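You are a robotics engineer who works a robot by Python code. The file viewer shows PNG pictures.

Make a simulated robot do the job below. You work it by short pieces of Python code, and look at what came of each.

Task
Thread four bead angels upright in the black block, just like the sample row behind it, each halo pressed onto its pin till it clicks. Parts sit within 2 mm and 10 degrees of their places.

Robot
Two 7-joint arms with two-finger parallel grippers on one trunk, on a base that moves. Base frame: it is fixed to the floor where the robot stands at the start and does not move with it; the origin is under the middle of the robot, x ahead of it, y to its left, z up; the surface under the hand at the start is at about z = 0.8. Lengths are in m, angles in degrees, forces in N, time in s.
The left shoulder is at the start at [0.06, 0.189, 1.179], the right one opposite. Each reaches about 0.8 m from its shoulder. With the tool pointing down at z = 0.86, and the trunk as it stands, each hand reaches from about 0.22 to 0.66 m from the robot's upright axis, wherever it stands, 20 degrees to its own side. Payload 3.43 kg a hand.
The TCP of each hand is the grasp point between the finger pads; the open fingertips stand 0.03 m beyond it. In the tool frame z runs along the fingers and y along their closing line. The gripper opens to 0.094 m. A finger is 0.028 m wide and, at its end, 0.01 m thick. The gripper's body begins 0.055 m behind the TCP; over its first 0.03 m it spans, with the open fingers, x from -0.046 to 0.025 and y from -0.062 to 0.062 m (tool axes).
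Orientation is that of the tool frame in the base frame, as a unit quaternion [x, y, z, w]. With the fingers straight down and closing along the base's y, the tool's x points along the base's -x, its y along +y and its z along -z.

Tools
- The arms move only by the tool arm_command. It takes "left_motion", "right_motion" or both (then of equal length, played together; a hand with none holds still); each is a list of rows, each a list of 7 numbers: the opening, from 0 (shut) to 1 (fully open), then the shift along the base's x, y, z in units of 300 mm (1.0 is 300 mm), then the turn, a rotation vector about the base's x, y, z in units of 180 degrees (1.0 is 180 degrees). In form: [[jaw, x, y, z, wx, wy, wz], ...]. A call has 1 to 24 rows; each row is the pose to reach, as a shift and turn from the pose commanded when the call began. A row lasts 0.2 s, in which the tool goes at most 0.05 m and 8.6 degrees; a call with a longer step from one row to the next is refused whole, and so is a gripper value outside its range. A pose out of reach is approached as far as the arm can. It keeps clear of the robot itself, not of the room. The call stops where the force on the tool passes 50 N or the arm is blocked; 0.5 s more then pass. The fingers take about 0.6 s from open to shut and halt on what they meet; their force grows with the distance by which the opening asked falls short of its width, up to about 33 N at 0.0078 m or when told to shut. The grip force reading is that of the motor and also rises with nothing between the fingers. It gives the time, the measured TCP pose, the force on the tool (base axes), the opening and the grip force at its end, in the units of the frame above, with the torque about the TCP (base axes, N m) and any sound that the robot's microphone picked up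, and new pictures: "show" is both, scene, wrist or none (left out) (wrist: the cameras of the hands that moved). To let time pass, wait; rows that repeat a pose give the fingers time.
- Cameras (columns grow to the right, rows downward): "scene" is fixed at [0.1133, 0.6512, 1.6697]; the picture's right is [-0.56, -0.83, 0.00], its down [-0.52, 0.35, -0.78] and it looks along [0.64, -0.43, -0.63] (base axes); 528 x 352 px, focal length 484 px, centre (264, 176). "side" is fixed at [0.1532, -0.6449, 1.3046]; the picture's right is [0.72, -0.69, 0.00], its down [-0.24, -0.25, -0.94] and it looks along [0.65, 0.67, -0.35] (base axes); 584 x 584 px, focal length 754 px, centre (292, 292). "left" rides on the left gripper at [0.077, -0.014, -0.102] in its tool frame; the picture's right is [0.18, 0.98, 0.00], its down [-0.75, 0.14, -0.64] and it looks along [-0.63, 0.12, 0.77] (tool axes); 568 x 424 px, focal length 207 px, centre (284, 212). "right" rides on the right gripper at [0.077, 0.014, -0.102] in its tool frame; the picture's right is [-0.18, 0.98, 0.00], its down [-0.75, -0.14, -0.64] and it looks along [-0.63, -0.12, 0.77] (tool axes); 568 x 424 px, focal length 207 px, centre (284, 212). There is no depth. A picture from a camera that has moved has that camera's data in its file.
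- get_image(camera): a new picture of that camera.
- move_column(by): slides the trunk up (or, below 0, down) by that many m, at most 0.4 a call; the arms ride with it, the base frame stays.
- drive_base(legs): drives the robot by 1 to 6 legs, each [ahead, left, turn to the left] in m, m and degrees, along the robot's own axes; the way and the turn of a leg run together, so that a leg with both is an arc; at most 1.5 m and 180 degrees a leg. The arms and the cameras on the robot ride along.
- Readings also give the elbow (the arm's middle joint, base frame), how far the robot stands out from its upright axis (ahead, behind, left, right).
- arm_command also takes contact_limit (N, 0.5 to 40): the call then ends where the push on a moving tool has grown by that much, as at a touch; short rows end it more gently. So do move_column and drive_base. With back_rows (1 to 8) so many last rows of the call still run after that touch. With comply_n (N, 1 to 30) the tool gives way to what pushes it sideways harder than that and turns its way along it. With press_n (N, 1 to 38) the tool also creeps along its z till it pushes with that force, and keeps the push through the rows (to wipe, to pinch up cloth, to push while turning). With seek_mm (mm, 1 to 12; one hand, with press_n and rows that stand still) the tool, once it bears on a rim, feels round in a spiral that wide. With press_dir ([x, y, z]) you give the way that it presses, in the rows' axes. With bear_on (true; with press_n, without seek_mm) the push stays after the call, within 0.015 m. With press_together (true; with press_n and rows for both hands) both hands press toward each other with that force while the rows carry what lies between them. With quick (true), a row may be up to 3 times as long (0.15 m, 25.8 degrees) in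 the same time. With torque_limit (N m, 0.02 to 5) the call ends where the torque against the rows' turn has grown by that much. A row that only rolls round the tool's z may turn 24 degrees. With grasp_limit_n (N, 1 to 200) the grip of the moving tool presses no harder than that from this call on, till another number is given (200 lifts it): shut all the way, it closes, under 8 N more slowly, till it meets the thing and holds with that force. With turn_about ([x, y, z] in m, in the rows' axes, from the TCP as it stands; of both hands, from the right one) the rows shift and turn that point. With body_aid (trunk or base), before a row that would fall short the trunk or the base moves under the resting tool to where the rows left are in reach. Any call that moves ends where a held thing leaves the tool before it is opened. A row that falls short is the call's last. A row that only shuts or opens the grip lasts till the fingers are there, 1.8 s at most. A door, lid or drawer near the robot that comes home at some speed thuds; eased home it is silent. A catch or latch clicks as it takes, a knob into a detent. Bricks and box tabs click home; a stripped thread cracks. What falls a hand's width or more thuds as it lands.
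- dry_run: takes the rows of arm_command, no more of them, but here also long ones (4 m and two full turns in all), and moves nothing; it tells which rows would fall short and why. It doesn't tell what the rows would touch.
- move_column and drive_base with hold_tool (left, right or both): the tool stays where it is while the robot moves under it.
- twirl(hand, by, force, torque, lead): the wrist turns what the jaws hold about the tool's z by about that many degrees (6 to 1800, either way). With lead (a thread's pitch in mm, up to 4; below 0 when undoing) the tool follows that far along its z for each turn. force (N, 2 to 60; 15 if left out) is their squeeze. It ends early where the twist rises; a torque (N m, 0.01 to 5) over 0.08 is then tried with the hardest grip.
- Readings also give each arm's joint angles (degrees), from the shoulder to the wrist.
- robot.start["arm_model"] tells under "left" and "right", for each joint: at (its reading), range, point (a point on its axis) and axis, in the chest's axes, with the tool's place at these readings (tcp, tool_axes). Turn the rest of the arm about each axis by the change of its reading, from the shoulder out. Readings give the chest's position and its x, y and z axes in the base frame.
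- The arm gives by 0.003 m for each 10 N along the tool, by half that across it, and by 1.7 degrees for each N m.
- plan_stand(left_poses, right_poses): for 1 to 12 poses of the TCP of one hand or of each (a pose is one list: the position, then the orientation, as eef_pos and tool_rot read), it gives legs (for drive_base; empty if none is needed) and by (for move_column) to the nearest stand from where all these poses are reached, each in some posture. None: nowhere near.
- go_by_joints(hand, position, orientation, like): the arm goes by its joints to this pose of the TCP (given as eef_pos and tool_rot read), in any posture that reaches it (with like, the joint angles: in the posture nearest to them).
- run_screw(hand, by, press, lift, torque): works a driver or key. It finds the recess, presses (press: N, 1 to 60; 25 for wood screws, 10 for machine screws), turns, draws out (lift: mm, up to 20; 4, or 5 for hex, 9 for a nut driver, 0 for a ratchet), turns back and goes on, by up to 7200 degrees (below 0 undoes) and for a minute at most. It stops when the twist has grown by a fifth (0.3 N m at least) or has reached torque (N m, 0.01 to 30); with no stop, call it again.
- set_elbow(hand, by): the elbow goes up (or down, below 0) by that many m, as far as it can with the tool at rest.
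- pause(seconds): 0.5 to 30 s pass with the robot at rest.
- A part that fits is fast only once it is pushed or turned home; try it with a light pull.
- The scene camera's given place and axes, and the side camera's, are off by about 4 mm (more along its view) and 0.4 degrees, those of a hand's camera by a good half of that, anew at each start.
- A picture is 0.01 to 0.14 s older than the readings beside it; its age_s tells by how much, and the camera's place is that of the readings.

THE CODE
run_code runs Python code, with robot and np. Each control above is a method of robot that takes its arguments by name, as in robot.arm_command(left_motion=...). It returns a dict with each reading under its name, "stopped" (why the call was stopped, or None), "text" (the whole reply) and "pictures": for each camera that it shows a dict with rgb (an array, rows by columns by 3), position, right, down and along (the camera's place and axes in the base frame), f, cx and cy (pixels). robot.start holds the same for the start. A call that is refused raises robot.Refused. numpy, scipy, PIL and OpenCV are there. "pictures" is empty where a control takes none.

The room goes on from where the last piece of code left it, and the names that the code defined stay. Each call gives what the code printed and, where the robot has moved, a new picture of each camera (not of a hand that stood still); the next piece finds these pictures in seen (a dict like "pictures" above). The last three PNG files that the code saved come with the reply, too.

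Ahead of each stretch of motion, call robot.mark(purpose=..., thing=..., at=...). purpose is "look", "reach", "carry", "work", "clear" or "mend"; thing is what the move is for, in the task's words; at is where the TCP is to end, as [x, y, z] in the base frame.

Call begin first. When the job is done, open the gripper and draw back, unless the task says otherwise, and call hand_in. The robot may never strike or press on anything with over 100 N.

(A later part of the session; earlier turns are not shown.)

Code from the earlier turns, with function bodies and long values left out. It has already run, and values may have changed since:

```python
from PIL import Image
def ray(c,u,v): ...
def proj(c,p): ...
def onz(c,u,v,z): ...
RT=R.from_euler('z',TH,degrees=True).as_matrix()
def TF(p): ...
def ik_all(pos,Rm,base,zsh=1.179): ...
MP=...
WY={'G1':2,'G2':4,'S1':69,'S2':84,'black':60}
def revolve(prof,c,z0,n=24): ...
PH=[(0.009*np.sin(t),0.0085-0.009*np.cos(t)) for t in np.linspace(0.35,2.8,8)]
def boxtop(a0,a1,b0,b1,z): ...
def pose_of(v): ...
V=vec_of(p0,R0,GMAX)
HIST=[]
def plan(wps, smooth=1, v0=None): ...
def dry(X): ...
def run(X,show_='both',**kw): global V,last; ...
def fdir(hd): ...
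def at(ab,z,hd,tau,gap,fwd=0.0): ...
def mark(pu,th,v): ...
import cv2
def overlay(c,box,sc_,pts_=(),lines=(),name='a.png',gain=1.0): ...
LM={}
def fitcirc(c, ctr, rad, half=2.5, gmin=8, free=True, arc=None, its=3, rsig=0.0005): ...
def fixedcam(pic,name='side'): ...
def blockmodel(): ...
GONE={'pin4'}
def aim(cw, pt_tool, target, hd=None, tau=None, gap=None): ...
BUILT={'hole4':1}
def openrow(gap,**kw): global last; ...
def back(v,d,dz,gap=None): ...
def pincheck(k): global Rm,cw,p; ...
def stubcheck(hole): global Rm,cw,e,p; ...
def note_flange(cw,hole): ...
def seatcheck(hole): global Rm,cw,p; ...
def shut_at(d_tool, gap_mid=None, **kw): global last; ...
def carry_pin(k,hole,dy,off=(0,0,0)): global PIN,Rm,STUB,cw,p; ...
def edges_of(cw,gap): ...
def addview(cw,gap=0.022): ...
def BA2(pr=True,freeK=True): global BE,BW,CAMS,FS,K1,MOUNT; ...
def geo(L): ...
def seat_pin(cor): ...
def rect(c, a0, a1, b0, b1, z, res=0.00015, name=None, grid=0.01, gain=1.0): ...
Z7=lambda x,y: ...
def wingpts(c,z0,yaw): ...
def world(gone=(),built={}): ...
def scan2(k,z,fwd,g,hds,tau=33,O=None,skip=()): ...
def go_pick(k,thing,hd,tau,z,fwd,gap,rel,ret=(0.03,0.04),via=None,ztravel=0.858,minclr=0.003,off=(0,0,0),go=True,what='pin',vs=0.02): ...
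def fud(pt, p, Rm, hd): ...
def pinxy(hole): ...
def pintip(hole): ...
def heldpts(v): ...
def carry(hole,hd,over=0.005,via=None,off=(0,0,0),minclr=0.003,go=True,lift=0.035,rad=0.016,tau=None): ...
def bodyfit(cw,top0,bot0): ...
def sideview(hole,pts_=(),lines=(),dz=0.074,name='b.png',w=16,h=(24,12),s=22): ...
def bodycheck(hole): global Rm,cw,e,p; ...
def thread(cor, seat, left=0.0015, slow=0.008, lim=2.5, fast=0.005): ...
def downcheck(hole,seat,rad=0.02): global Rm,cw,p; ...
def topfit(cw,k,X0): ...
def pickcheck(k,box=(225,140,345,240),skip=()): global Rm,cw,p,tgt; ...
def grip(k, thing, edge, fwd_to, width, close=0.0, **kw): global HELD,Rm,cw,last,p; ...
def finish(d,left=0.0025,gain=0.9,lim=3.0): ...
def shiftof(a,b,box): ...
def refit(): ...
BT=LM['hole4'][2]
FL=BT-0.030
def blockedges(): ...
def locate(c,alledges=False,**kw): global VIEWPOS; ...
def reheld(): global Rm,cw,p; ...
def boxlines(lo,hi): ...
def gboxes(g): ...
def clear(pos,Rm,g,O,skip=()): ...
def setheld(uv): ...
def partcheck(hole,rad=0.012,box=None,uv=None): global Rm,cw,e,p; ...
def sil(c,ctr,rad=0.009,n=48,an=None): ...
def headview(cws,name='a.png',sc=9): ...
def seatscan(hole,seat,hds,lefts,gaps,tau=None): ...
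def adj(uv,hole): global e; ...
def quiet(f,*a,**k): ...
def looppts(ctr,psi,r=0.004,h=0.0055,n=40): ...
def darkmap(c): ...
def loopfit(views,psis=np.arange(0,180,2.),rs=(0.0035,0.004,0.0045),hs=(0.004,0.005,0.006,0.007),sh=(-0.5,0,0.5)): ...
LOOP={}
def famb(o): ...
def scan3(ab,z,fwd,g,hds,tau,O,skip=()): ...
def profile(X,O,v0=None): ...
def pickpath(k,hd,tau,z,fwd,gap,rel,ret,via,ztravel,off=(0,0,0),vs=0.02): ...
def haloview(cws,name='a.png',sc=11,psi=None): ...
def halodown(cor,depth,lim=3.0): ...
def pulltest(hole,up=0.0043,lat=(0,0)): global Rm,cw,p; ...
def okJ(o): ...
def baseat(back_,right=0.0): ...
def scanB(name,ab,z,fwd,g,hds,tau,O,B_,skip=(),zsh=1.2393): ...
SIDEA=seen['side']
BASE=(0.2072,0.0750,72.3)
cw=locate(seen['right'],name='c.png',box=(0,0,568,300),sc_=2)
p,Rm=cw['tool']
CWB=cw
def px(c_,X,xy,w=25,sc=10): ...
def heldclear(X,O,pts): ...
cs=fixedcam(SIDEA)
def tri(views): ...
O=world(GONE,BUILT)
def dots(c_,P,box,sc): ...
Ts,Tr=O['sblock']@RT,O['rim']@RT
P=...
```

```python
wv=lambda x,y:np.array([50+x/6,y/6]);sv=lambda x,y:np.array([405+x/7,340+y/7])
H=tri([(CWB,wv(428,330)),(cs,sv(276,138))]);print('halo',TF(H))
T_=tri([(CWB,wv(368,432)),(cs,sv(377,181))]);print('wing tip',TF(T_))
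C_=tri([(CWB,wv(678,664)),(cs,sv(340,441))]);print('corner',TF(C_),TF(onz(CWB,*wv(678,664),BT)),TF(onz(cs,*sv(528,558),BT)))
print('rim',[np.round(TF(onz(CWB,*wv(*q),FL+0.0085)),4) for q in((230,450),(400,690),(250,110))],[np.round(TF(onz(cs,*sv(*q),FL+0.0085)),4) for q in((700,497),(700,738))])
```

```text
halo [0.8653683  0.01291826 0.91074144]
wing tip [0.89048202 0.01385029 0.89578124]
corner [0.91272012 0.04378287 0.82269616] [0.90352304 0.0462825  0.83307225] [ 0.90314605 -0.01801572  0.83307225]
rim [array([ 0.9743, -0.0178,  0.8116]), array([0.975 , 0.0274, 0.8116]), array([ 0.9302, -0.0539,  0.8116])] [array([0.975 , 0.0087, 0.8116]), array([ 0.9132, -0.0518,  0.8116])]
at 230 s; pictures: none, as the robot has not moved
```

```python
for i in range(4): MP['samp%d'%i]=np.array([0.8655-0.0683*(3-i),0.0135])
_world0=world
def world(gone=(),built={}):
    O=_world0(gone,built)
    O['sblock']=np.vstack([boxtop(0.623,0.9037,-0.0187,0.0462,BT)]+[boxtop(0.903,0.9037,-0.0187,0.0462,z) for z in np.arange(FL,BT,0.003)])@RT.T
    O['rim']=np.vstack([boxtop(*r_,z) for r_ in ((0.555,0.975,0.559,0.5635),(0.555,0.975,-0.0555,-0.0505),(0.555,0.56,-0.05,0.56),(0.972,0.977,-0.05,0.56)) for z in (FL+0.004,FL+0.0085)])@RT.T
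    return O
O=world(GONE,BUILT)
for tau in(28,33,38,43):
    t=np.radians(tau);x_,z_=0.0035,0.0035;up=x_*np.sin(t)+z_*np.cos(t);fwd=x_*np.cos(t)-z_*np.sin(t)
    for hd in(20,25,30,35,40):
        v=at(MP['headD2'],FL+0.0085-up,hd,tau,0.026,fwd);pos,Rm_=pose_of(v);o_,d=ik_all(pos,Rm_,BASE,1.241);o2=okJ(o_);f1=o2[o2[:,5]>0] if len(o2) else o2
        cl=[min(clear(pos+[0,0,dz],Rm_,0.026,{k:O[k]})[0] for dz in(0,0.005,0.01,0.02,0.04,0.06))*1000 for k in('rim','samp3','sblock','wall')]
        print(tau,hd,'edge %.1f fwd %.1f'%(8.5-up*1000,fwd*1000),'F1',len(f1),'d %.3f'%d,'rim %.1f samp %.1f sblock %.1f wall %.1f'%tuple(cl),np.round(f1[len(f1)//2]).astype(int) if len(f1) else '')
```

```text
28 20 edge 3.8 fwd 1.4 F1 8 d 0.567 rim 3.4 samp 0.1 sblock 16.9 wall -0.6 [109  84  24  24  37  33 107]
28 25 edge 3.8 fwd 1.4 F1 9 d 0.573 rim 2.7 samp 3.8 sblock 15.5 wall -0.3 [110  87  21  22  37  37 103]
28 30 edge 3.8 fwd 1.4 F1 7 d 0.579 rim 2.2 samp 7.1 sblock 14.4 wall -1.5 [110  91  19  16  35  43 101]
28 35 edge 3.8 fwd 1.4 F1 7 d 0.586 rim 1.3 samp 9.9 sblock 13.5 wall -1.1 [111  97  10  17  34  47  97]
28 40 edge 3.8 fwd 1.4 F1 2 d 0.593 rim 1.2 samp 12.3 sblock 12.8 wall -1.7 [111 114 -18  24  33  53  95]
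33 20 edge 3.7 fwd 1.0 F1 9 d 0.559 rim 4.6 samp 0.1 sblock 13.7 wall 11.7 [111  81  31  22  49  31  95]
33 25 edge 3.7 fwd 1.0 F1 9 d 0.566 rim 3.6 samp 3.8 sblock 12.5 wall 10.2 [111  85  23  26  49  34  90]
33 30 edge 3.7 fwd 1.0 F1 7 d 0.574 rim 3.0 samp 7.1 sblock 11.6 wall 8.7 [112  89  21  20  45  40  90]
33 35 edge 3.7 fwd 1.0 F1 8 d 0.582 rim 2.0 samp 9.9 sblock 10.8 wall 7.9 [112  94  13  21  44  44  88]
33 40 edge 3.7 fwd 1.0 F1 5 d 0.591 rim 1.5 samp 12.3 sblock 10.3 wall 7.1 [113 116 -26  33  41  50  87]
38 20 edge 3.6 fwd 0.6 F1 10 d 0.553 rim 5.6 samp 0.1 sblock 10.5 wall 25.1 [112  81  27  32  68  29  75]
38 25 edge 3.6 fwd 0.6 F1 8 d 0.561 rim 4.5 samp 3.8 sblock 9.4 wall 22.9 [113  84  27  25  60  34  79]
38 30 edge 3.6 fwd 0.6 F1 9 d 0.570 rim 3.6 samp 7.1 sblock 8.6 wall 20.8 [114  88  21  25  57  39  78]
38 35 edge 3.6 fwd 0.6 F1 7 d 0.579 rim 2.8 samp 9.9 sblock 8.0 wall 19.1 [114  94  19  16  51  46  81]
38 40 edge 3.6 fwd 0.6 F1 4 d 0.589 rim 1.9 samp 12.3 sblock 7.7 wall 17.8 [115 103  -2  26  50  49  78]
43 20 edge 3.6 fwd 0.2 F1 9 d 0.549 rim 6.4 samp 0.1 sblock 6.9 wall 26.3 [113  80  35  26  76  32  66]
43 25 edge 3.6 fwd 0.2 F1 10 d 0.558 rim 5.3 samp 3.8 sblock 6.1 wall 25.2 [114  84  25  31  73  35  65]
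43 30 edge 3.6 fwd 0.2 F1 9 d 0.568 rim 4.2 samp 7.1 sblock 5.5 wall 24.4 [115  88  22  26  66  40  69]
43 35 edge 3.6 fwd 0.2 F1 7 d 0.579 rim 3.4 samp 9.9 sblock 5.1 wall 23.8 [116  94  19  17  59  47  73]
43 40 edge 3.6 fwd 0.2 F1 5 d 0.590 rim 2.3 samp 12.9 sblock 4.9 wall 23.5 [116 118 -25  36  56  51  73]
at 230 s; pictures: none, as the robot has not moved
```

```python
scanB('h3',MP['hole3'],BT+0.0476+0.0037+0.003,0.0007,0.026,[55,60,65,70,75],37,O,BASE)
v0=V.copy();v0[5]=0.026
g1=at(MP['headD2'],FL+0.013,31,37,0.027,0.0007)
rt=np.array([np.cos(np.radians(-59)),np.sin(np.radians(-59))])
w2=g1.copy();w2[:2]+=rt*0.003-fdir(31)*0.004;w2[2]=0.85;w2[3]=33
w1=g1.copy();w1[:2]+=rt*0.005-fdir(31)*0.012;w1[2]=0.905;w1[3]=37
w0=np.array([0.915,0.13,0.925,50,36,0.027])
X=plan([(back(v0,0.010,0.028),0.025),(w0,0.045),(w1,0.04),(w2,0.025),(back(g1,0,0.004),0.016),(g1,0.003)],v0=v0)
profile(X,O,v0)
for k in('samp3','wall'): profile(X,{k:O[k]},v0)
g0=V[5];V[5]=0.026;dry(X);V[5]=g0
```

```text
h3     lean 37 hd 55: F1 15 d=0.479 clr 5.2 Ahole3 [79 48 54 42 72 29 68]
  h3     lean 37 hd 60: F1 14 d=0.488 clr 6.0 Ahole3 [80 51 48 45 69 32 66]
  h3     lean 37 hd 65: F1 14 d=0.497 clr 6.8 Ahole3 [81 53 46 42 64 36 66]
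  h3     lean 37 hd 70: F1 12 d=0.507 clr 7.6 Ahole3 [82 54 49 34 57 41 69]
  h3     lean 37 hd 75: F1 11 d=0.517 clr 8.4 Ahole3 [82 58 46 32 54 45 68]
4:Ahole4 6:Ahole4 12:Ahole4 29:Ahole4 52:wall 45:wall 38:wall 31:wall 26:wall 22:wall 21:wall 17:samp3 13:headD2 7:headD2 6:headD2 6:headD2
1000:None 1000:None 1000:None 1000:None 66:samp3 53:samp3 47:samp3 33:samp3 31:samp3 31:samp3 26:samp3 17:samp3 14:samp3 9:samp3 8:samp3 8:samp3
64:wall 65:wall 63:wall 58:wall 52:wall 45:wall 38:wall 31:wall 26:wall 22:wall 21:wall 19:wall 19:wall 18:wall 19:wall 18:wall
dry: every row is in reach
at 230 s; pictures: scene, side
```

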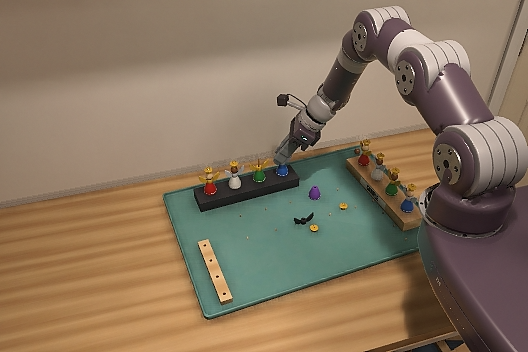

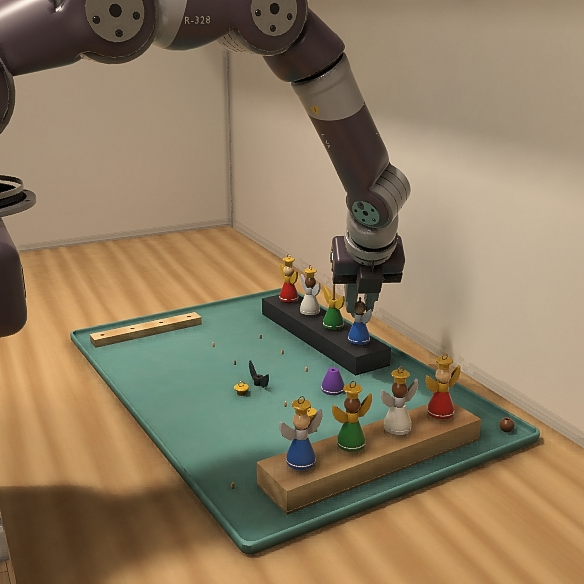

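```python
mark('clear','light head',back(v0,0.010,0.028));openrow(0.026)
mark('reach','dark head',g1);o=run(X,show_='wrist')
```

```text
open: gap 0.0285 [0.7, 0.2, 0.2] None []
t 234.3 V [ 9.497e-01 -1.910e-02  8.161e-01  3.100e+01  3.700e+01  2.700e-02] res [ 0.44 -1.71  1.04 -0.19 -0.06  0.08] F [0.7, 0.5, -0.3] gap 0.0276 0.0 J [113.4, 91.1, 2.3, 45.1, 60.2, 36.6, 72.0] chest z 1.2424
at 234 s; pictures: scene, right, side
```

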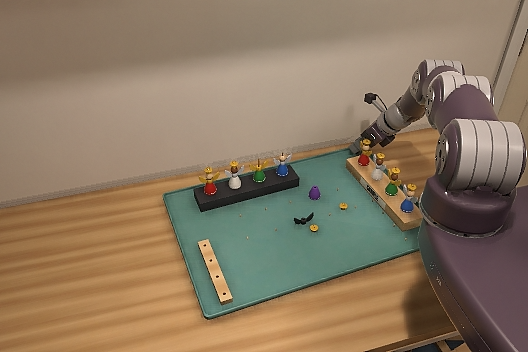

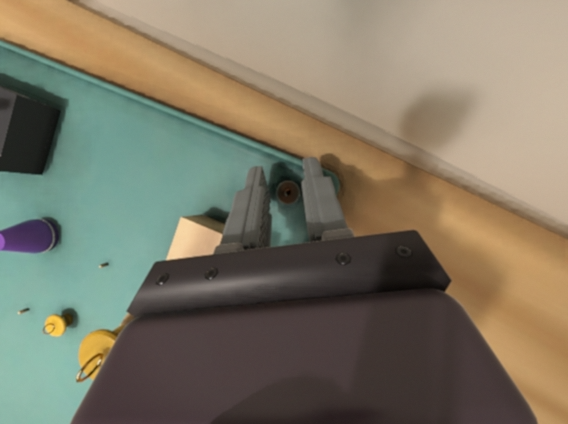

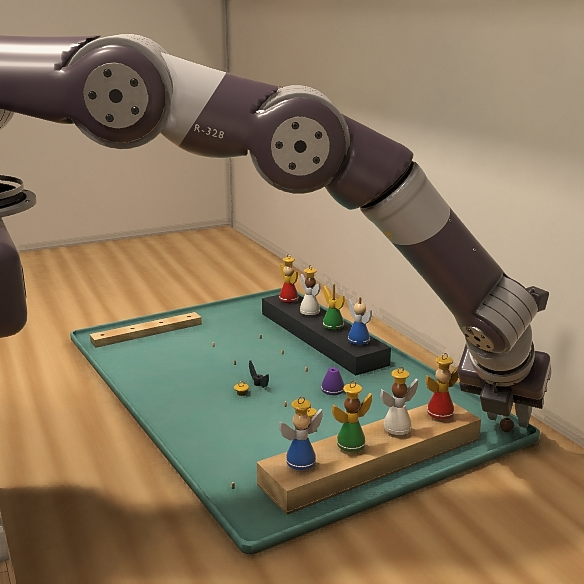

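```python
pickcheck('headD2',box=(230,135,345,245))
cs=fixedcam(seen['side']);overlay(cs,(405,300,575,470),6,name='b.png',gain=1.2)
O=world(GONE,BUILT);print([(k,round(clear(p,Rm,0.027,{k:O[k]})[0]*1000,1)) for k in('rim','samp3','sblock','wall')])
```

```text
located: vs readings [-0.3 -0.6 -0.3] [-0.02 -0.01  0.04] vs cmd [-1.02 -0.78  0.87] [-0.16 -0.    0.13]
   [('halo3', [0.0, 0.0])] edges []
headD2 seen - map [-0.48 -0.49  0.  ] ahead, across, up [1.31 0.54 3.16] edge over floor 13.9
[('rim', np.float64(11.4)), ('samp3', np.float64(7.9)), ('sblock', np.float64(13.5)), ('wall', np.float64(19.5))]
at 234 s; pictures: a.png, b.png
```

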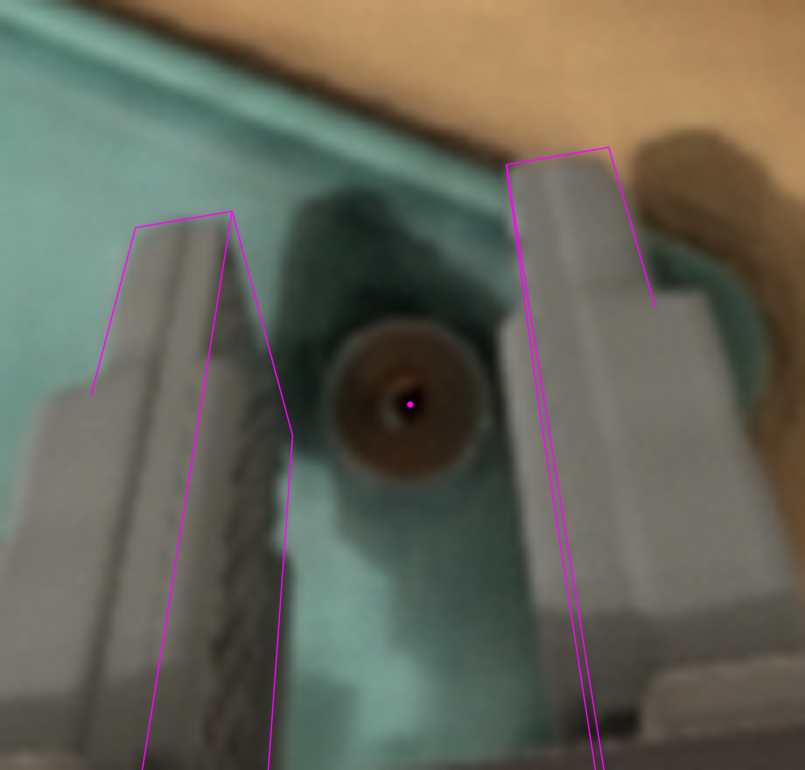

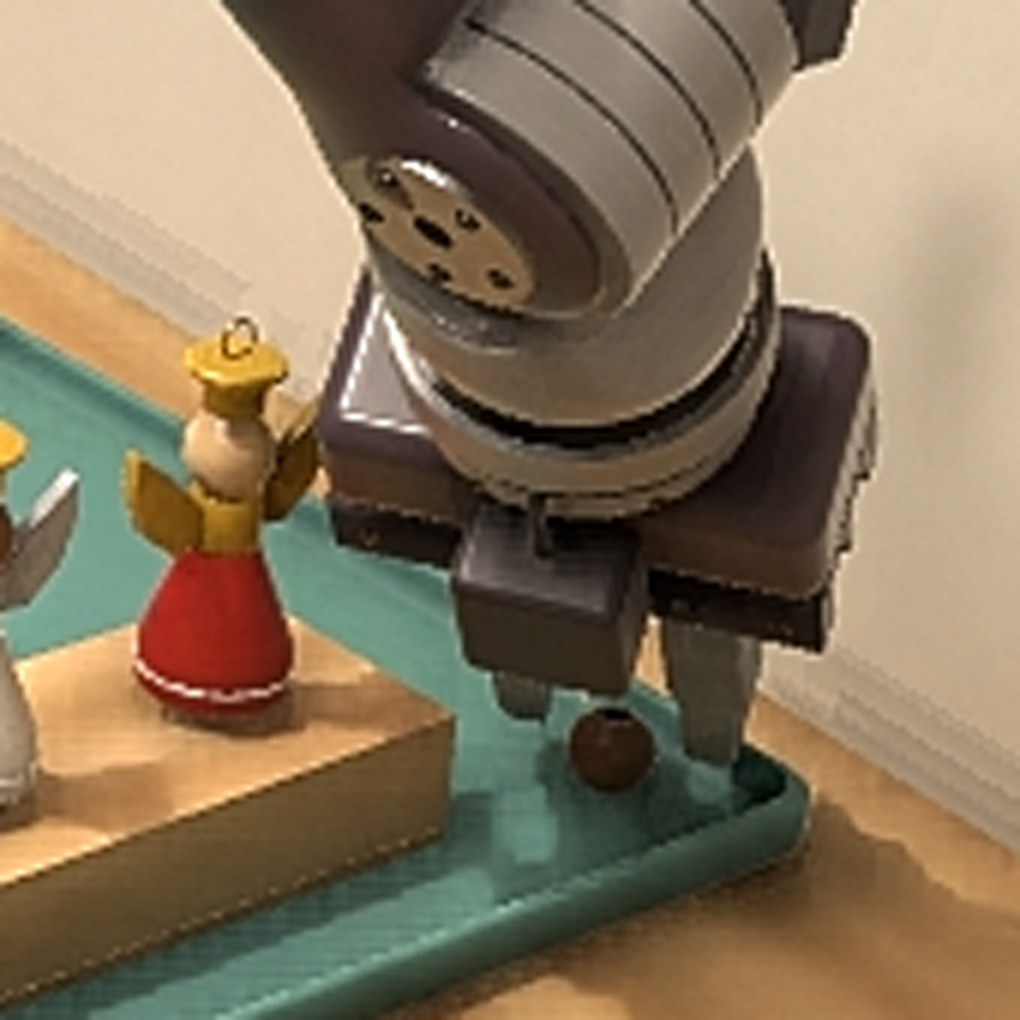

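```python
grip('headD2','dark head',0.0036,0.0010,0.018,grasp_limit_n=14)
headview([cw],sc=12)
```

```text
shut: gap 0.0169 force 12.4 [0.9, -0.1, -0.1] None
located: vs readings [-0.5 -0.4  0.2] [0.01 0.02 0.04] vs cmd [ 0.64 -0.02  0.76] [0.13 0.16 0.02]
   [('halo3', [0.0, 0.0])] edges []
held: top px [289.59 193.04] moved [ 1.3  -1.91  0.  ] ahead, across, up [ 0.59  1.94 12.67] edge over floor 4.4
at 237 s; pictures: scene, right, side, a.png
```

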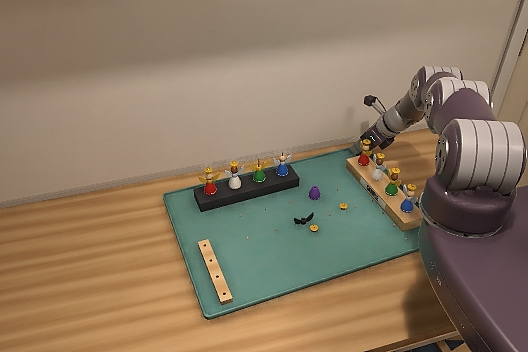

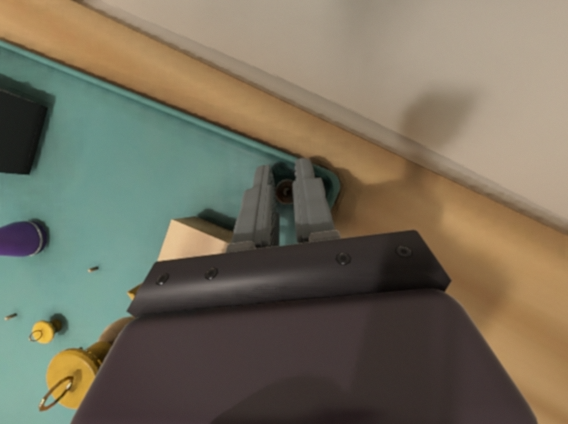

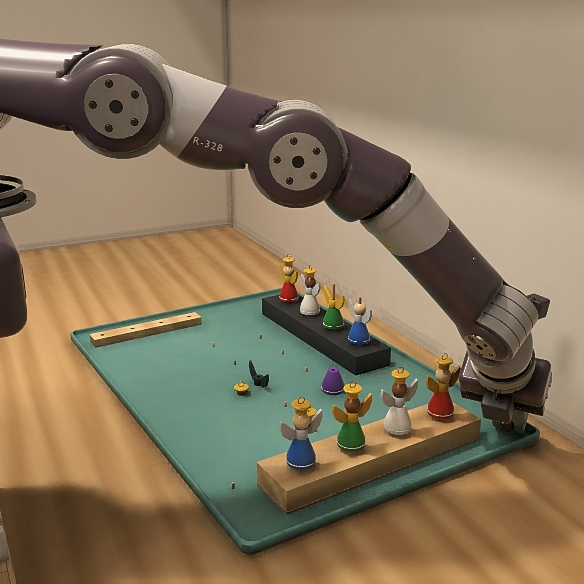

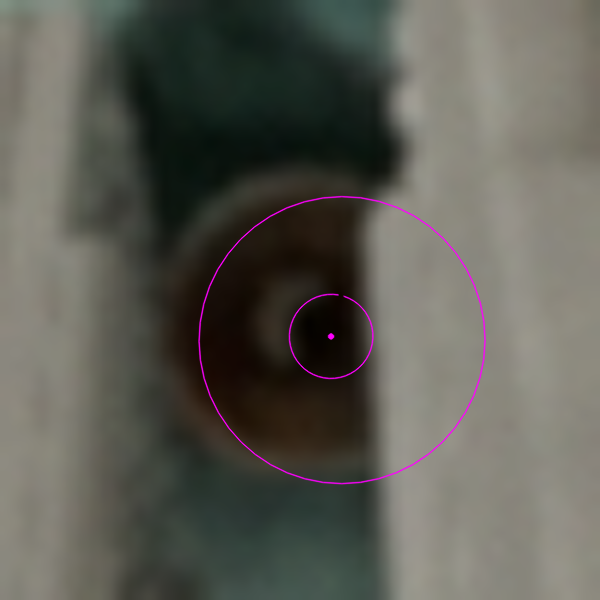

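```python
setheld((287.0,191.6));headview([cw],sc=12)
O=world(GONE,BUILT)
t1=aim(cw,HELD['bot'],pintip('hole3')+[0,0,0.006],62,V[4])
u1=back(V,0.003,0.045);u1[:2]+=rt*0.002;u1[3]=33
u2=back(V,0.012,0.10);u2[:2]+=rt*0.003;u2[3]=37
u3=np.array([0.915,0.13,0.935,52,V[4],0]);pre=t1.copy();pre[:3]+=[-0.004,-0.04,0.014]
X=plan([(back(V,0,0.006),0.006),(u1,0.025),(u2,0.035),(u3,0.045),(pre,0.045),(back(t1,0,0.005),0.02),(t1,0.0035)])
profile(X,O);profile(X,{'samp3':O['samp3']});heldclear(X,O,HELD['bot']+(revolve(PH,[0,0],0)@Rm)[::3]);print(len(X));dry(X)
```

```text
[ 1.89  0.25 12.67]
8:rim 9:samp3 12:samp3 17:samp3 21:wall 26:wall 32:wall 40:wall 48:wall 55:Ahole4 36:Ahole4 24:Ahole4 26:Ahole4 21:Ahole3 14:Ahole3 11:Ahole3 10:Ahole3
9:samp3 9:samp3 12:samp3 17:samp3 32:samp3 37:samp3 38:samp3 53:samp3 63:samp3 81:samp3 1000:None 1000:None 1000:None 1000:None 1000:None 1000:None 1000:None
12:rim 14:rim 28:rim 48:wall 51:samp3 40:samp3 45:samp3 74:samp3 84:wall 53:Ahole4 32:Ahole4 20:Ahole4 27:Ahole3 15:Ahole3 10:Ahole3 7:Ahole3 6:Ahole3
17
dry: every row is in reach
at 237 s; pictures: scene, side, a.png
```

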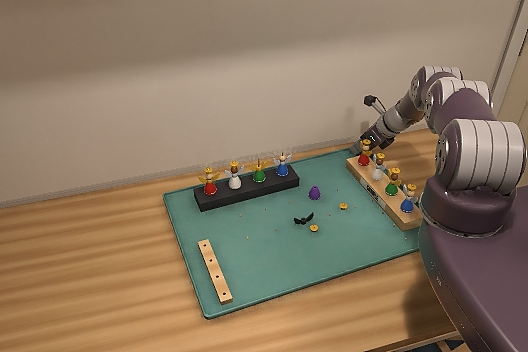

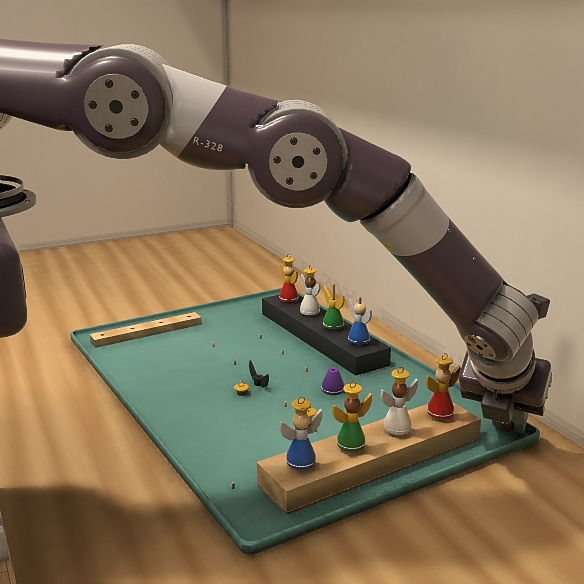

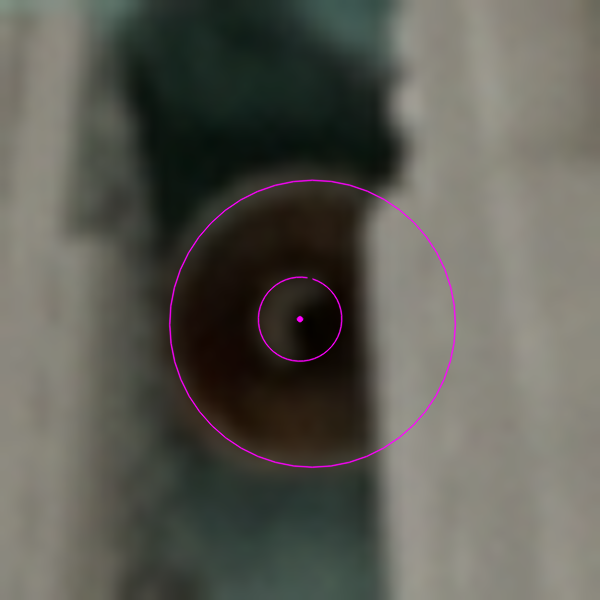

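```python
mark('carry','dark head',t1);o=run(X,show_='wrist')
```

```text
t 241.5 V [ 0.9051  0.31    0.9174 62.     36.8492  0.    ] res [ 0.68 -0.84 -0.94  0.22 -0.04 -0.42] F [0.5, 0.4, -0.5] gap 0.0169 12.8 J [80.8, 61.1, 11.8, 77.4, 77.6, 31.3, 53.3] chest z 1.2402
at 242 s; pictures: scene, right, side
```

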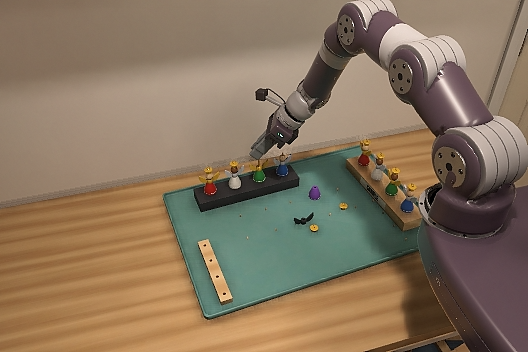

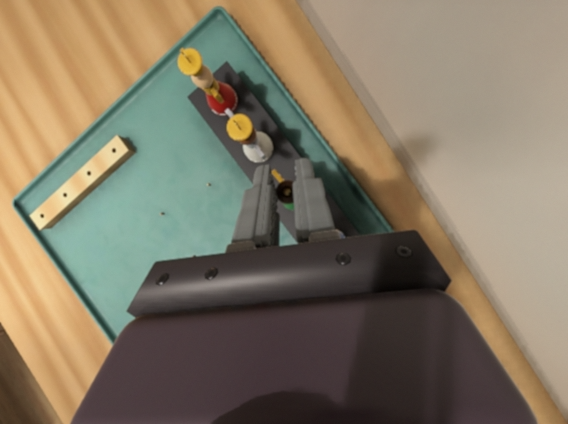

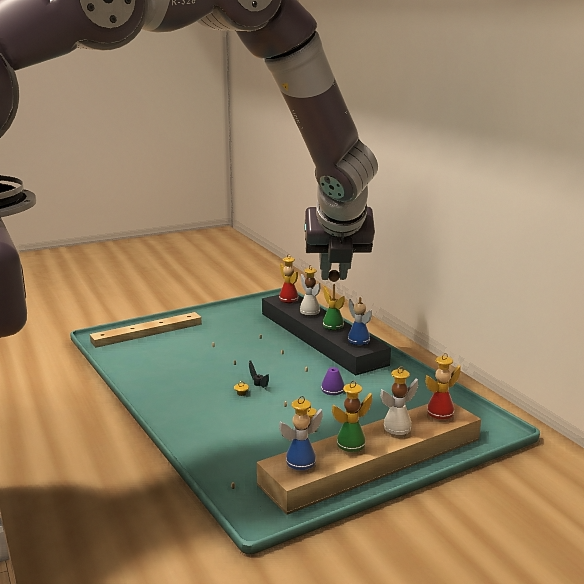

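```python
partcheck('hole3',rad=0.009);headview([HELD['pic'],cw],sc=12)
```

```text
located: vs readings [ 0.5 -0.2  0.2] [0.01 0.   0.07] vs cmd [ 0.15  0.51 -1.22] [ 0.15  0.01 -0.38]
   [] edges [(33, -0.03), (30, 0.02), (7, 0.0)]
top px fit [288.87 192.71] used [287.  191.6] bottom - tip [0.16 0.51 4.78]
at 242 s; pictures: c.png, b.png, a.png
```

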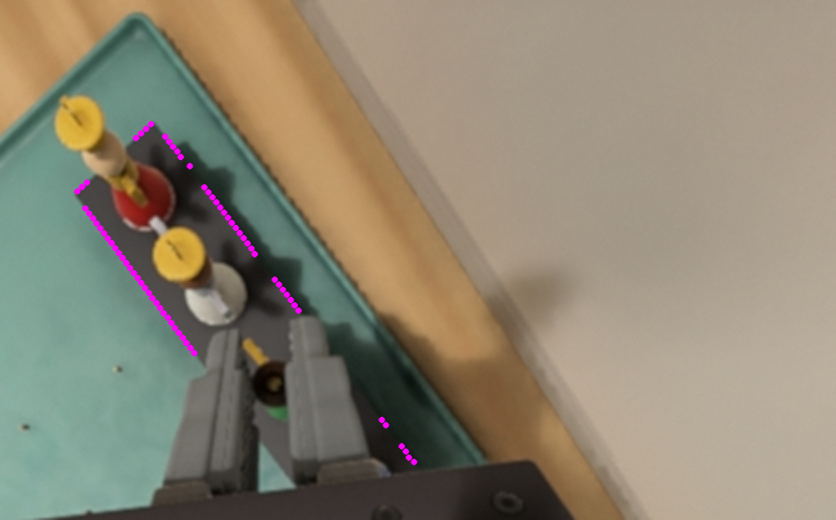

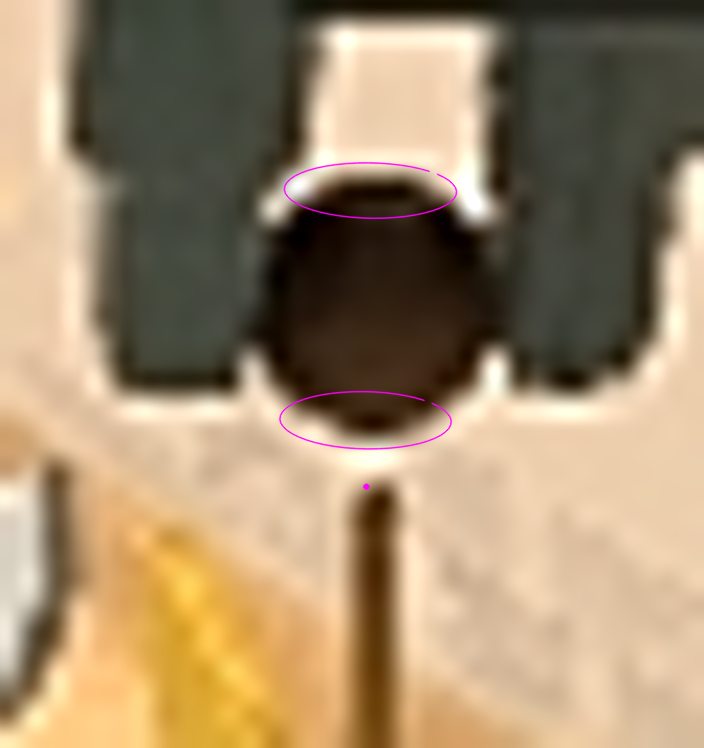

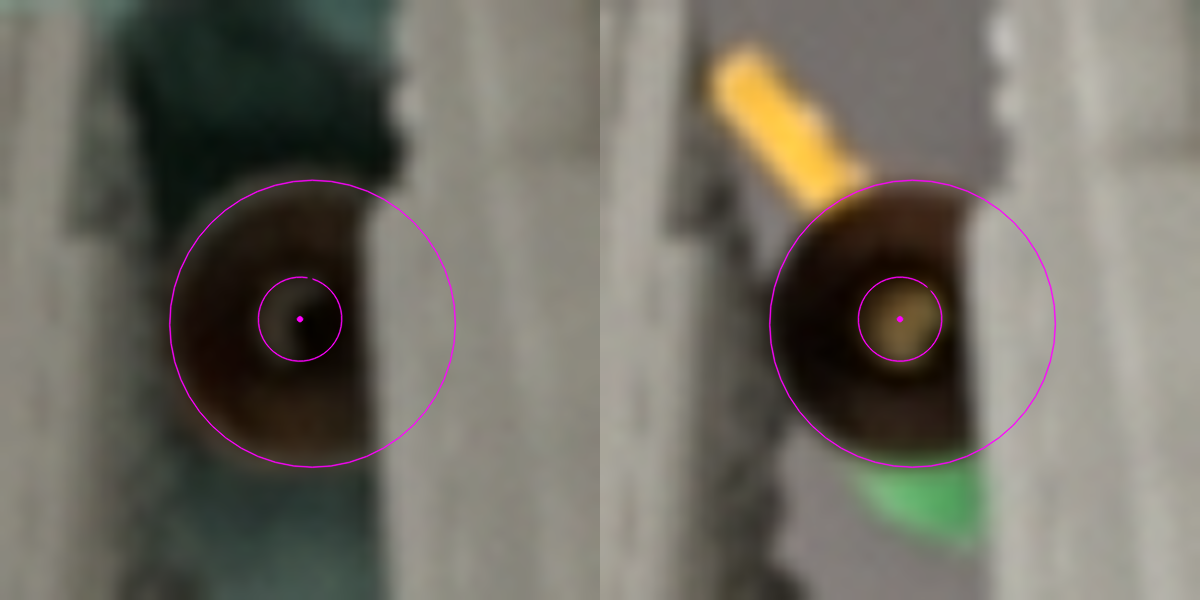

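```python
thread([-0.0001,-0.0004],0.0476,left=0.0025)
d=downcheck('hole3',0.0476,0.009);headview([cw],sc=12)
```

```text
12 rows, down 28.7
t 244.3 V [ 0.9052  0.3101  0.8875 61.6236 36.973   0.    ] F [-0.5, -0.6, -0.2] M [-0.01, 0.03, 0.01] gap 0.0169 12.7 J [80.7, 65.3, 12.9, 73.7, 80.1, 31.0, 50.3]
located: vs readings [ 0.4 -1.1  0.7] [0.01 0.02 0.08] vs cmd [-0.   -0.15 -0.66] [-0.    0.01  0.02]
   [] edges [(36, -0.02), (32, 0.03), (7, -0.0)]
bottom - seat [ 0.05 -0.04  1.84]
at 244 s; pictures: scene, right, side, a.png
```

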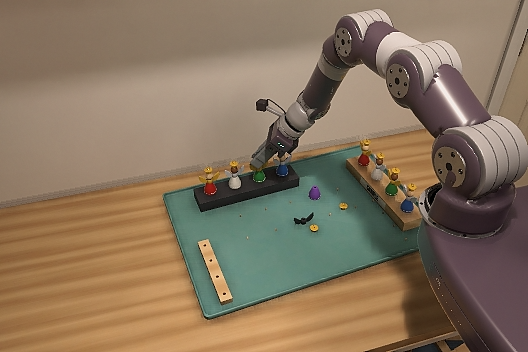

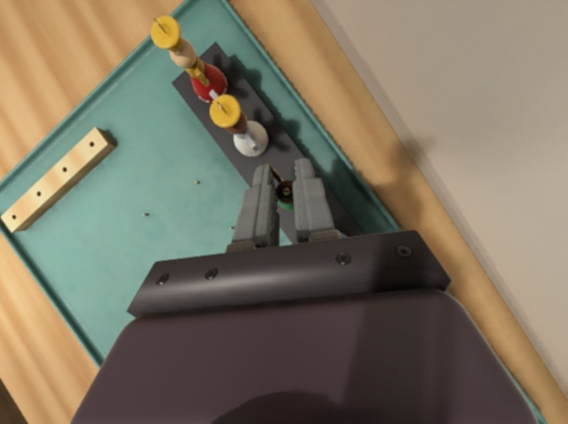

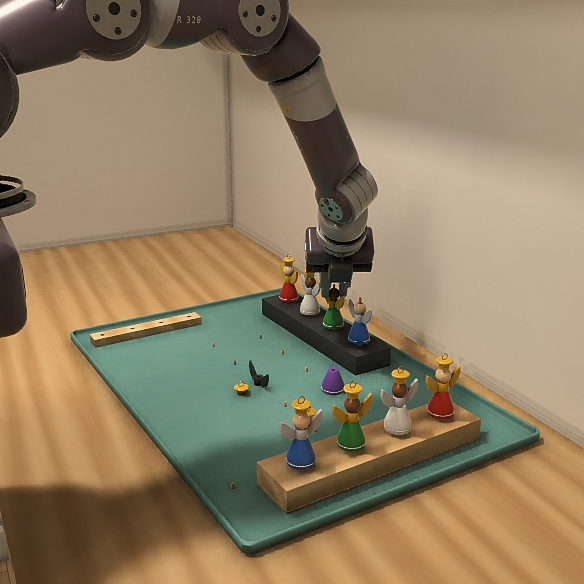

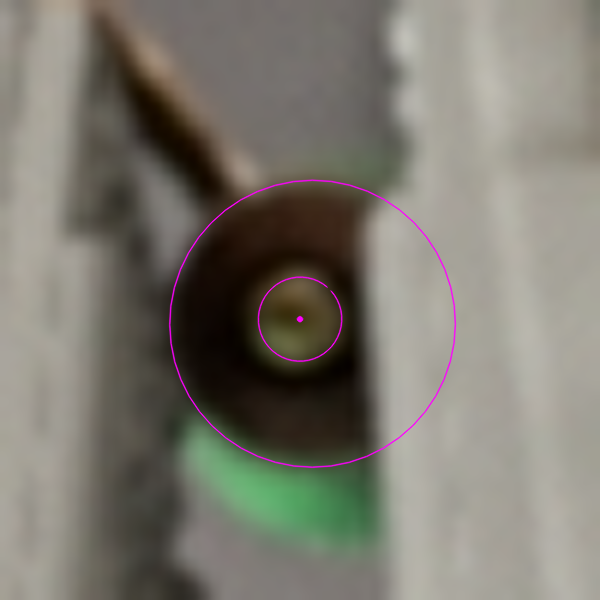

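```python
BUILT['hole3']=4
O=world(GONE,BUILT)
for k in('halo2','halo3'):
    cand=[]
    for i,h in enumerate(HIST):
        if 'right' not in h['pics']: continue
        c=h['pics']['right'];X_=LM[k];d=(X_-c['position'])@c['along'];uv=proj(c,X_)
        if d>0.05 and 15<uv[0]<553 and 15<uv[1]<(225 if 120<uv[0]<460 else 400) and not(225<uv[0]<345 and uv[1]>150) and (k,i)!=('halo2',3): cand.append((np.linalg.norm(X_-c['position']),i))
    cand.sort();views=[(HIST[i]['pics']['right'],fitcirc(HIST[i]['pics']['right'],LM[k],0.0102,half=4.5,rsig=0.0003)['c']) for d,i in cand[:7]]
    b=loopfit(views,rs=(0.004,),hs=(0.0045,0.005,0.0055));LOOP[k]=b[1];print(k,np.round(b,4),[loopfit([v_],rs=(0.004,),hs=(0.005,))[1] for v_ in views])
for tau,fwd in((12,0.010),):
    scanB('halo2',MP['halo2'],FL+0.003,fwd,0.031,[150,155,160,165,170],tau,O,BASE,('halo2',))
    scanB('halo3',MP['halo3'],FL+0.003,fwd,0.031,[15,20,25,30],tau,O,BASE,('halo3',))
    for h_ in('hole3','hole4'):
        for z in(0.069,0.09): scanB(h_,MP[h_],BT+z,fwd,0.033,[70,76,82,88],tau,O,BASE)
hb=[h for h in HIST if abs(h['V'][3]+269.4)<1][-1];c_=hb['pics']['right'];u,v=proj(c_,LM['black']).astype(int)
Image.fromarray(dots(c_,O['black'][::2],(u-40,v-35,u+40,v+35),10)).save('a.png')
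```

```text
halo2 [2.304043e+02 1.740000e+02 4.000000e-03 4.500000e-03] [np.float64(170.0), np.float64(170.0), np.float64(172.0), np.float64(176.0), np.float64(0.0), np.float64(170.0), np.float64(178.0)]
halo3 [2.054552e+02 3.600000e+01 4.000000e-03 4.500000e-03] [np.float64(34.0), np.float64(28.0), np.float64(38.0), np.float64(40.0), np.float64(32.0), np.float64(32.0), np.float64(34.0)]
  halo2  lean 12 hd 150: F1 15 d=0.422 clr 4.0 black [76 41 66 53 15 30 25]
  halo2  lean 12 hd 155: F1 15 d=0.424 clr 6.1 black [75 42 65 54 13 31 22]
  halo2  lean 12 hd 160: F1 15 d=0.426 clr 8.1 black [75 42 64 54 12 31 19]
  halo2  lean 12 hd 165: F1 16 d=0.427 clr 9.0 black [74 45 57 60 11 29 16]
  halo2  lean 12 hd 170: F1 15 d=0.429 clr 7.0 black [74 41 67 50  8 33 14]
  halo3  lean 12 hd 15: F1 13 d=0.386 clr 5.9 pegs [ 91  39  63  69 105   5  54]
  halo3  lean 12 hd 20: F1 14 d=0.387 clr 7.8 pegs [92 39 62 69 98  5 56]
  halo3  lean 12 hd 25: F1 14 d=0.389 clr 9.9 pegs [93 40 61 69 91  6 57]
  halo3  lean 12 hd 30: F1 14 d=0.391 clr 12.0 pegs [93 41 59 70 86  7 56]
  hole3  lean 12 hd 70: F1 8 d=0.533 clr 13.0 Ahole3 [ 73  58  34  38  15  45 112]
  hole3  lean 12 hd 76: F1 8 d=0.537 clr 13.0 Ahole3 [ 73  63  23  46  16  44 105]
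  hole3  lean 12 hd 82: F1 6 d=0.541 clr 13.1 Ahole3 [73 63 26 41 16 47 99]
  hole3  lean 12 hd 88: F1 4 d=0.545 clr 13.0 Ahole3 [74 66 20 44 16 48 93]
  hole3  lean 12 hd 70: F1 9 d=0.529 clr 23.2 Ahole3 [ 73  56  30  43  15  45 112]
  hole3  lean 12 hd 76: F1 6 d=0.533 clr 23.2 Ahole3 [ 73  59  26  45  15  46 106]
  hole3  lean 12 hd 82: F1 5 d=0.537 clr 23.2 Ahole3 [ 73  59  29  41  15  49 100]
  hole3  lean 12 hd 88: F1 5 d=0.542 clr 23.2 Ahole3 [74 64 15 50 16 48 93]
  hole4  lean 12 hd 70: F1 8 d=0.524 clr 13.0 Ahole4 [ 80  56  36  40  16  44 104]
  hole4  lean 12 hd 76: F1 8 d=0.528 clr 13.0 Ahole4 [81 60 25 49 17 43 96]
  hole4  lean 12 hd 82: F1 6 d=0.532 clr 13.1 Ahole4 [81 60 28 44 16 47 91]
  hole4  lean 12 hd 88: F1 6 d=0.537 clr 13.0 Ahole4 [81 66 13 54 17 46 84]
  hole4  lean 12 hd 70: F1 9 d=0.520 clr 23.2 Ahole4 [ 80  54  32  46  16  44 104]
  hole4  lean 12 hd 76: F1 6 d=0.524 clr 23.2 Ahole4 [81 56 28 48 16 45 97]
  hole4  lean 12 hd 82: F1 7 d=0.529 clr 23.2 Ahole4 [81 59 23 50 16 47 91]
  hole4  lean 12 hd 88: F1 4 d=0.533 clr 23.2 Ahole4 [81 62 17 53 16 48 85]
at 244 s; pictures: a.png
```

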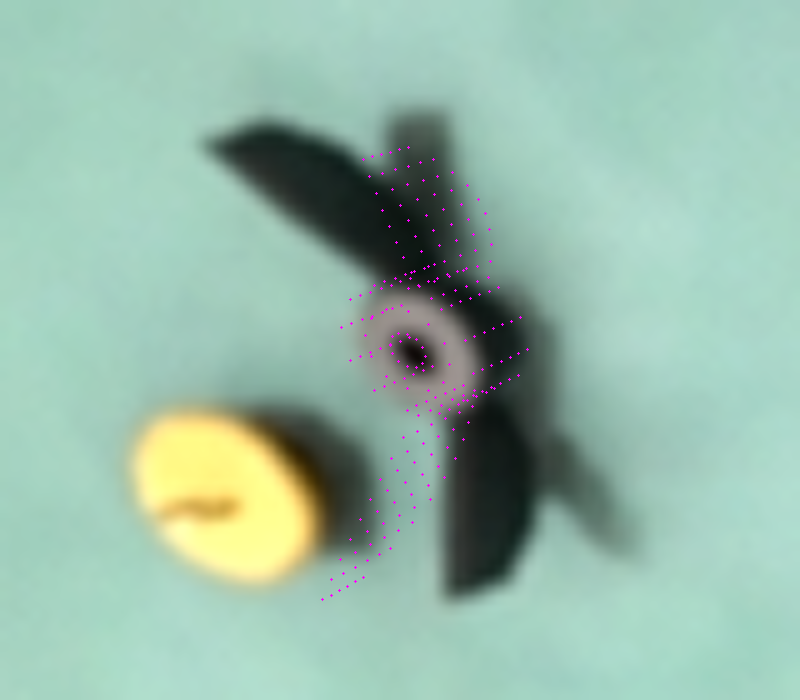

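```python
t1_=onz(c_,u-40+20.8,v-35+14.5,FL+0.0275);t2_=onz(c_,u-40+45.0,v-35+59.6,FL+0.0275);d=TF(t1_-t2_);print(np.degrees(np.arctan2(d[1],d[0])),np.linalg.norm(d),TF((t1_+t2_)/2))
WY['black']=float(np.degrees(np.arctan2(d[1],d[0])));O=world(GONE,BUILT)
s0=fixedcam(robot.start['pictures']['side']);s1=fixedcam(seen['side']);u_,v_=proj(s1,LM['black']).astype(int)
A=np.hstack([overlay(s_,(u_-35,v_-30,u_+35,v_+30),8,name=None) for s_ in(s0,s1)]);Image.fromarray(A).save('b.png')
Image.fromarray(dots(c_,O['black'][::2],(u-40,v-35,u+40,v+35),8)).save('a.png')
for tau,fwd in((15,0.009),(22,0.007)):
    scanB('halo2',MP['halo2'],FL+0.003,fwd,0.031,[110,120,130,140,150,160,170],tau,O,BASE,('halo2',))
    scanB('halo3',MP['halo3'],FL+0.003,fwd,0.031,[15,20,25,30],tau,O,BASE,('halo3',))
    for h_ in('hole3','hole4'): scanB(h_,MP[h_],BT+0.069,fwd,0.033,[30,40,50,70,76,82],tau,O,BASE)
```

```text
90.43874741384307 0.05034898079687185 [0.74227679 0.254302   0.83057225]
  halo2  lean 15 hd 110: F1 15 d=0.403 clr 3.3 black [80 43 58 67 43 21 33]
  halo2  lean 15 hd 120: F1 16 d=0.411 clr 2.7 black [80 43 58 64 35 24 32]
  halo2  lean 15 hd 130: F1 15 d=0.418 clr 1.2 black [79 41 64 56 26 29 32]
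  halo2  lean 15 hd 140: F1 15 d=0.425 clr 1.4 black [78 42 65 53 21 32 28]
  halo2  lean 15 hd 150: F1 15 d=0.431 clr 4.4 black [77 42 67 49 16 35 24]
  halo2  lean 15 hd 160: F1 16 d=0.435 clr 8.5 black [76 44 64 51 12 36 18]
  halo2  lean 15 hd 170: F1 15 d=0.439 clr 10.6 black [74 43 66 46  8 38 13]
  halo3  lean 15 hd 15: F1 12 d=0.378 clr 6.5 pegs [ 92  38  63  70 137   8  22]
  halo3  lean 15 hd 20: F1 13 d=0.380 clr 8.4 pegs [ 93  39  62  71 127   9  25]
  halo3  lean 15 hd 25: F1 14 d=0.382 clr 10.4 pegs [ 94  40  61  72 119   9  28]
  halo3  lean 15 hd 30: F1 14 d=0.385 clr 12.5 pegs [ 94  41  59  72 111  10  30]
  hole3  lean 15 hd 30: F1 13 d=0.505 clr 5.6 Ahole3 [ 71  49  47  39   8  32 158]
  hole3  lean 15 hd 40: F1 11 d=0.508 clr 8.3 Ahole3 [ 72  49  49  34  12  35 145]
  hole3  lean 15 hd 50: F1 13 d=0.513 clr 10.5 Ahole3 [ 73  51  45  35  15  37 131]
  hole3  lean 15 hd 70: F1 9 d=0.527 clr 13.1 Ahole3 [ 74  56  39  35  19  44 108]
  hole3  lean 15 hd 76: F1 8 d=0.532 clr 13.1 Ahole3 [ 74  58  35  37  19  45 102]
  hole3  lean 15 hd 82: F1 8 d=0.538 clr 13.1 Ahole3 [75 63 23 46 20 45 94]
  hole4  lean 15 hd 30: F1 13 d=0.493 clr 5.6 Ahole4 [ 78  44  55  35  11  33 148]
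  hole4  lean 15 hd 40: F1 14 d=0.498 clr 8.3 Ahole4 [ 79  47  46  42  16  33 133]
  hole4  lean 15 hd 50: F1 12 d=0.504 clr 10.5 Ahole4 [ 80  48  47  38  18  37 121]
  hole4  lean 15 hd 70: F1 9 d=0.520 clr 13.1 Ahole4 [82 54 40 38 20 44 99]
  hole4  lean 15 hd 76: F1 8 d=0.525 clr 13.1 Ahole4 [82 56 36 40 20 45 93]
  hole4  lean 15 hd 82: F1 8 d=0.531 clr 13.1 Ahole4 [82 62 23 49 21 45 86]
  halo2  lean 22 hd 110: F1 14 d=0.413 clr 1.6 black [84 44 60 62 46 30 28]
  halo2  lean 22 hd 120: F1 16 d=0.424 clr 2.7 black [83 46 58 60 38 33 27]
  halo2  lean 22 hd 130: F1 15 d=0.435 clr 1.3 black [82 44 67 47 28 39 28]
  halo2  lean 22 hd 140: F1 13 d=0.444 clr 1.9 black [81 47 61 50 24 41 24]
  halo2  lean 22 hd 150: F1 11 d=0.452 clr 5.0 black [79 50 55 53 19 42 19]
  halo2  lean 22 hd 160: F1 12 d=0.459 clr 8.9 black [78 55 44 61 15 41 14]
  halo2  lean 22 hd 170: F1 9 d=0.464 clr 9.2 black [76 55 46 57 10 43 10]
  halo3  lean 22 hd 15: F1 13 d=0.363 clr 7.4 pegs [ 94  37  67  72 151  18   5]
  halo3  lean 22 hd 20: F1 14 d=0.365 clr 9.3 pegs [ 95  41  59  78 147  20   3]
  halo3  lean 22 hd 25: F1 15 d=0.369 clr 11.3 pegs [ 96  42  57  79 140  20   3]
  halo3  lean 22 hd 30: F1 14 d=0.372 clr 13.2 pegs [ 97  41  60  75 130  19   8]
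  hole3  lean 22 hd 30: F1 15 d=0.482 clr 6.7 Ahole3 [ 71  43  54  41  17  22 149]
  hole3  lean 22 hd 40: F1 13 d=0.487 clr 9.7 Ahole3 [ 73  44  56  37  23  26 132]
  hole3  lean 22 hd 50: F1 12 d=0.495 clr 11.9 Ahole3 [ 74  47  51  39  29  30 117]
  hole3  lean 22 hd 70: F1 13 d=0.516 clr 12.9 Ahole3 [77 53 45 34 30 41 97]
  hole3  lean 22 hd 76: F1 10 d=0.524 clr 12.9 Ahole3 [77 56 39 37 30 44 91]
  hole3  lean 22 hd 82: F1 9 d=0.532 clr 12.9 Ahole3 [77 60 32 40 30 46 85]
  hole4  lean 22 hd 30: F1 14 d=0.472 clr 6.7 Ahole4 [ 80  40  56  44  25  22 133]
  hole4  lean 22 hd 40: F1 14 d=0.479 clr 9.7 Ahole4 [ 81  42  56  40  29  27 119]
  hole4  lean 22 hd 50: F1 13 d=0.488 clr 11.9 Ahole4 [ 83  44  55  37  31  33 108]
  hole4  lean 22 hd 70: F1 11 d=0.512 clr 12.9 Ahole4 [84 51 48 33 30 44 89]
  hole4  lean 22 hd 76: F1 8 d=0.520 clr 12.9 Ahole4 [85 56 37 41 31 45 82]
  hole4  lean 22 hd 82: F1 6 d=0.528 clr 12.9 Ahole4 [85 60 29 45 30 47 77]
at 244 s; pictures: b.png, a.png
```

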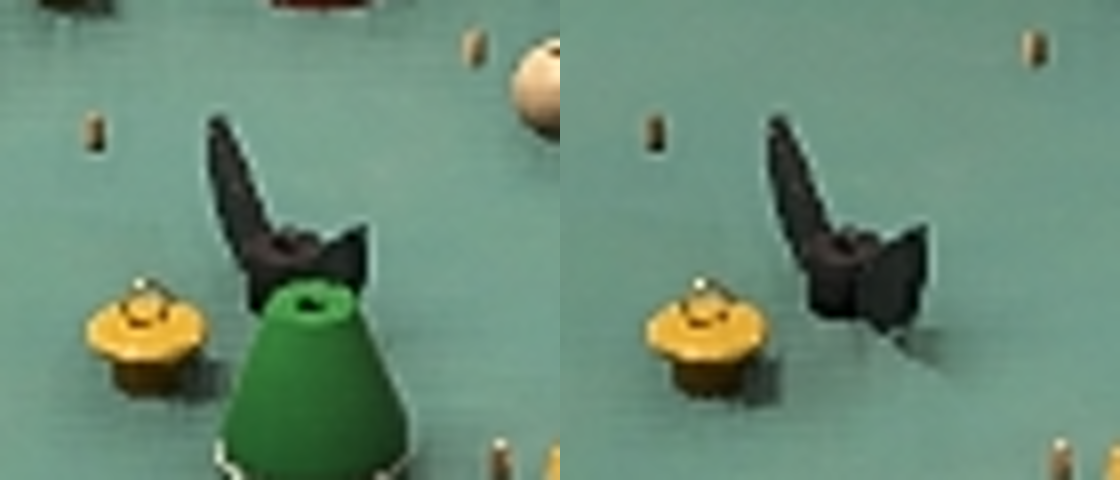

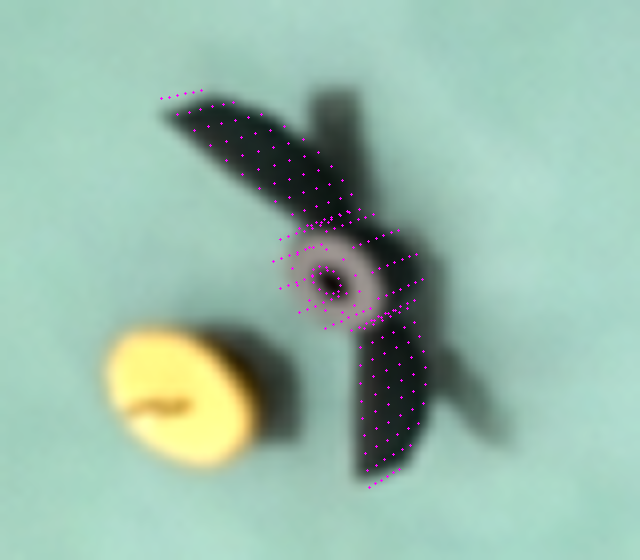

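```python
via=[np.array([0.85,0.255,0.925,50,29,0.029]),np.array([0.775,0.165,0.885,32,19,0.033])]
X=pickpath('halo3',25,16,FL+0.007,0.009,0.033,0.026,(0.010,0.030),via,0.850)
g0=V[5];V[5]=0.026;dry(X);V[5]=g0
```

```text
4:Ahole3 8:Ahole3 14:Ahole3 25:Ahole4 36:Ahole4 58:Ahole4 56:purple 28:halo3 15:halo3 7:halo3 6:halo3 6:halo3
dry: every row is in reach
at 244 s; pictures: scene, side
```

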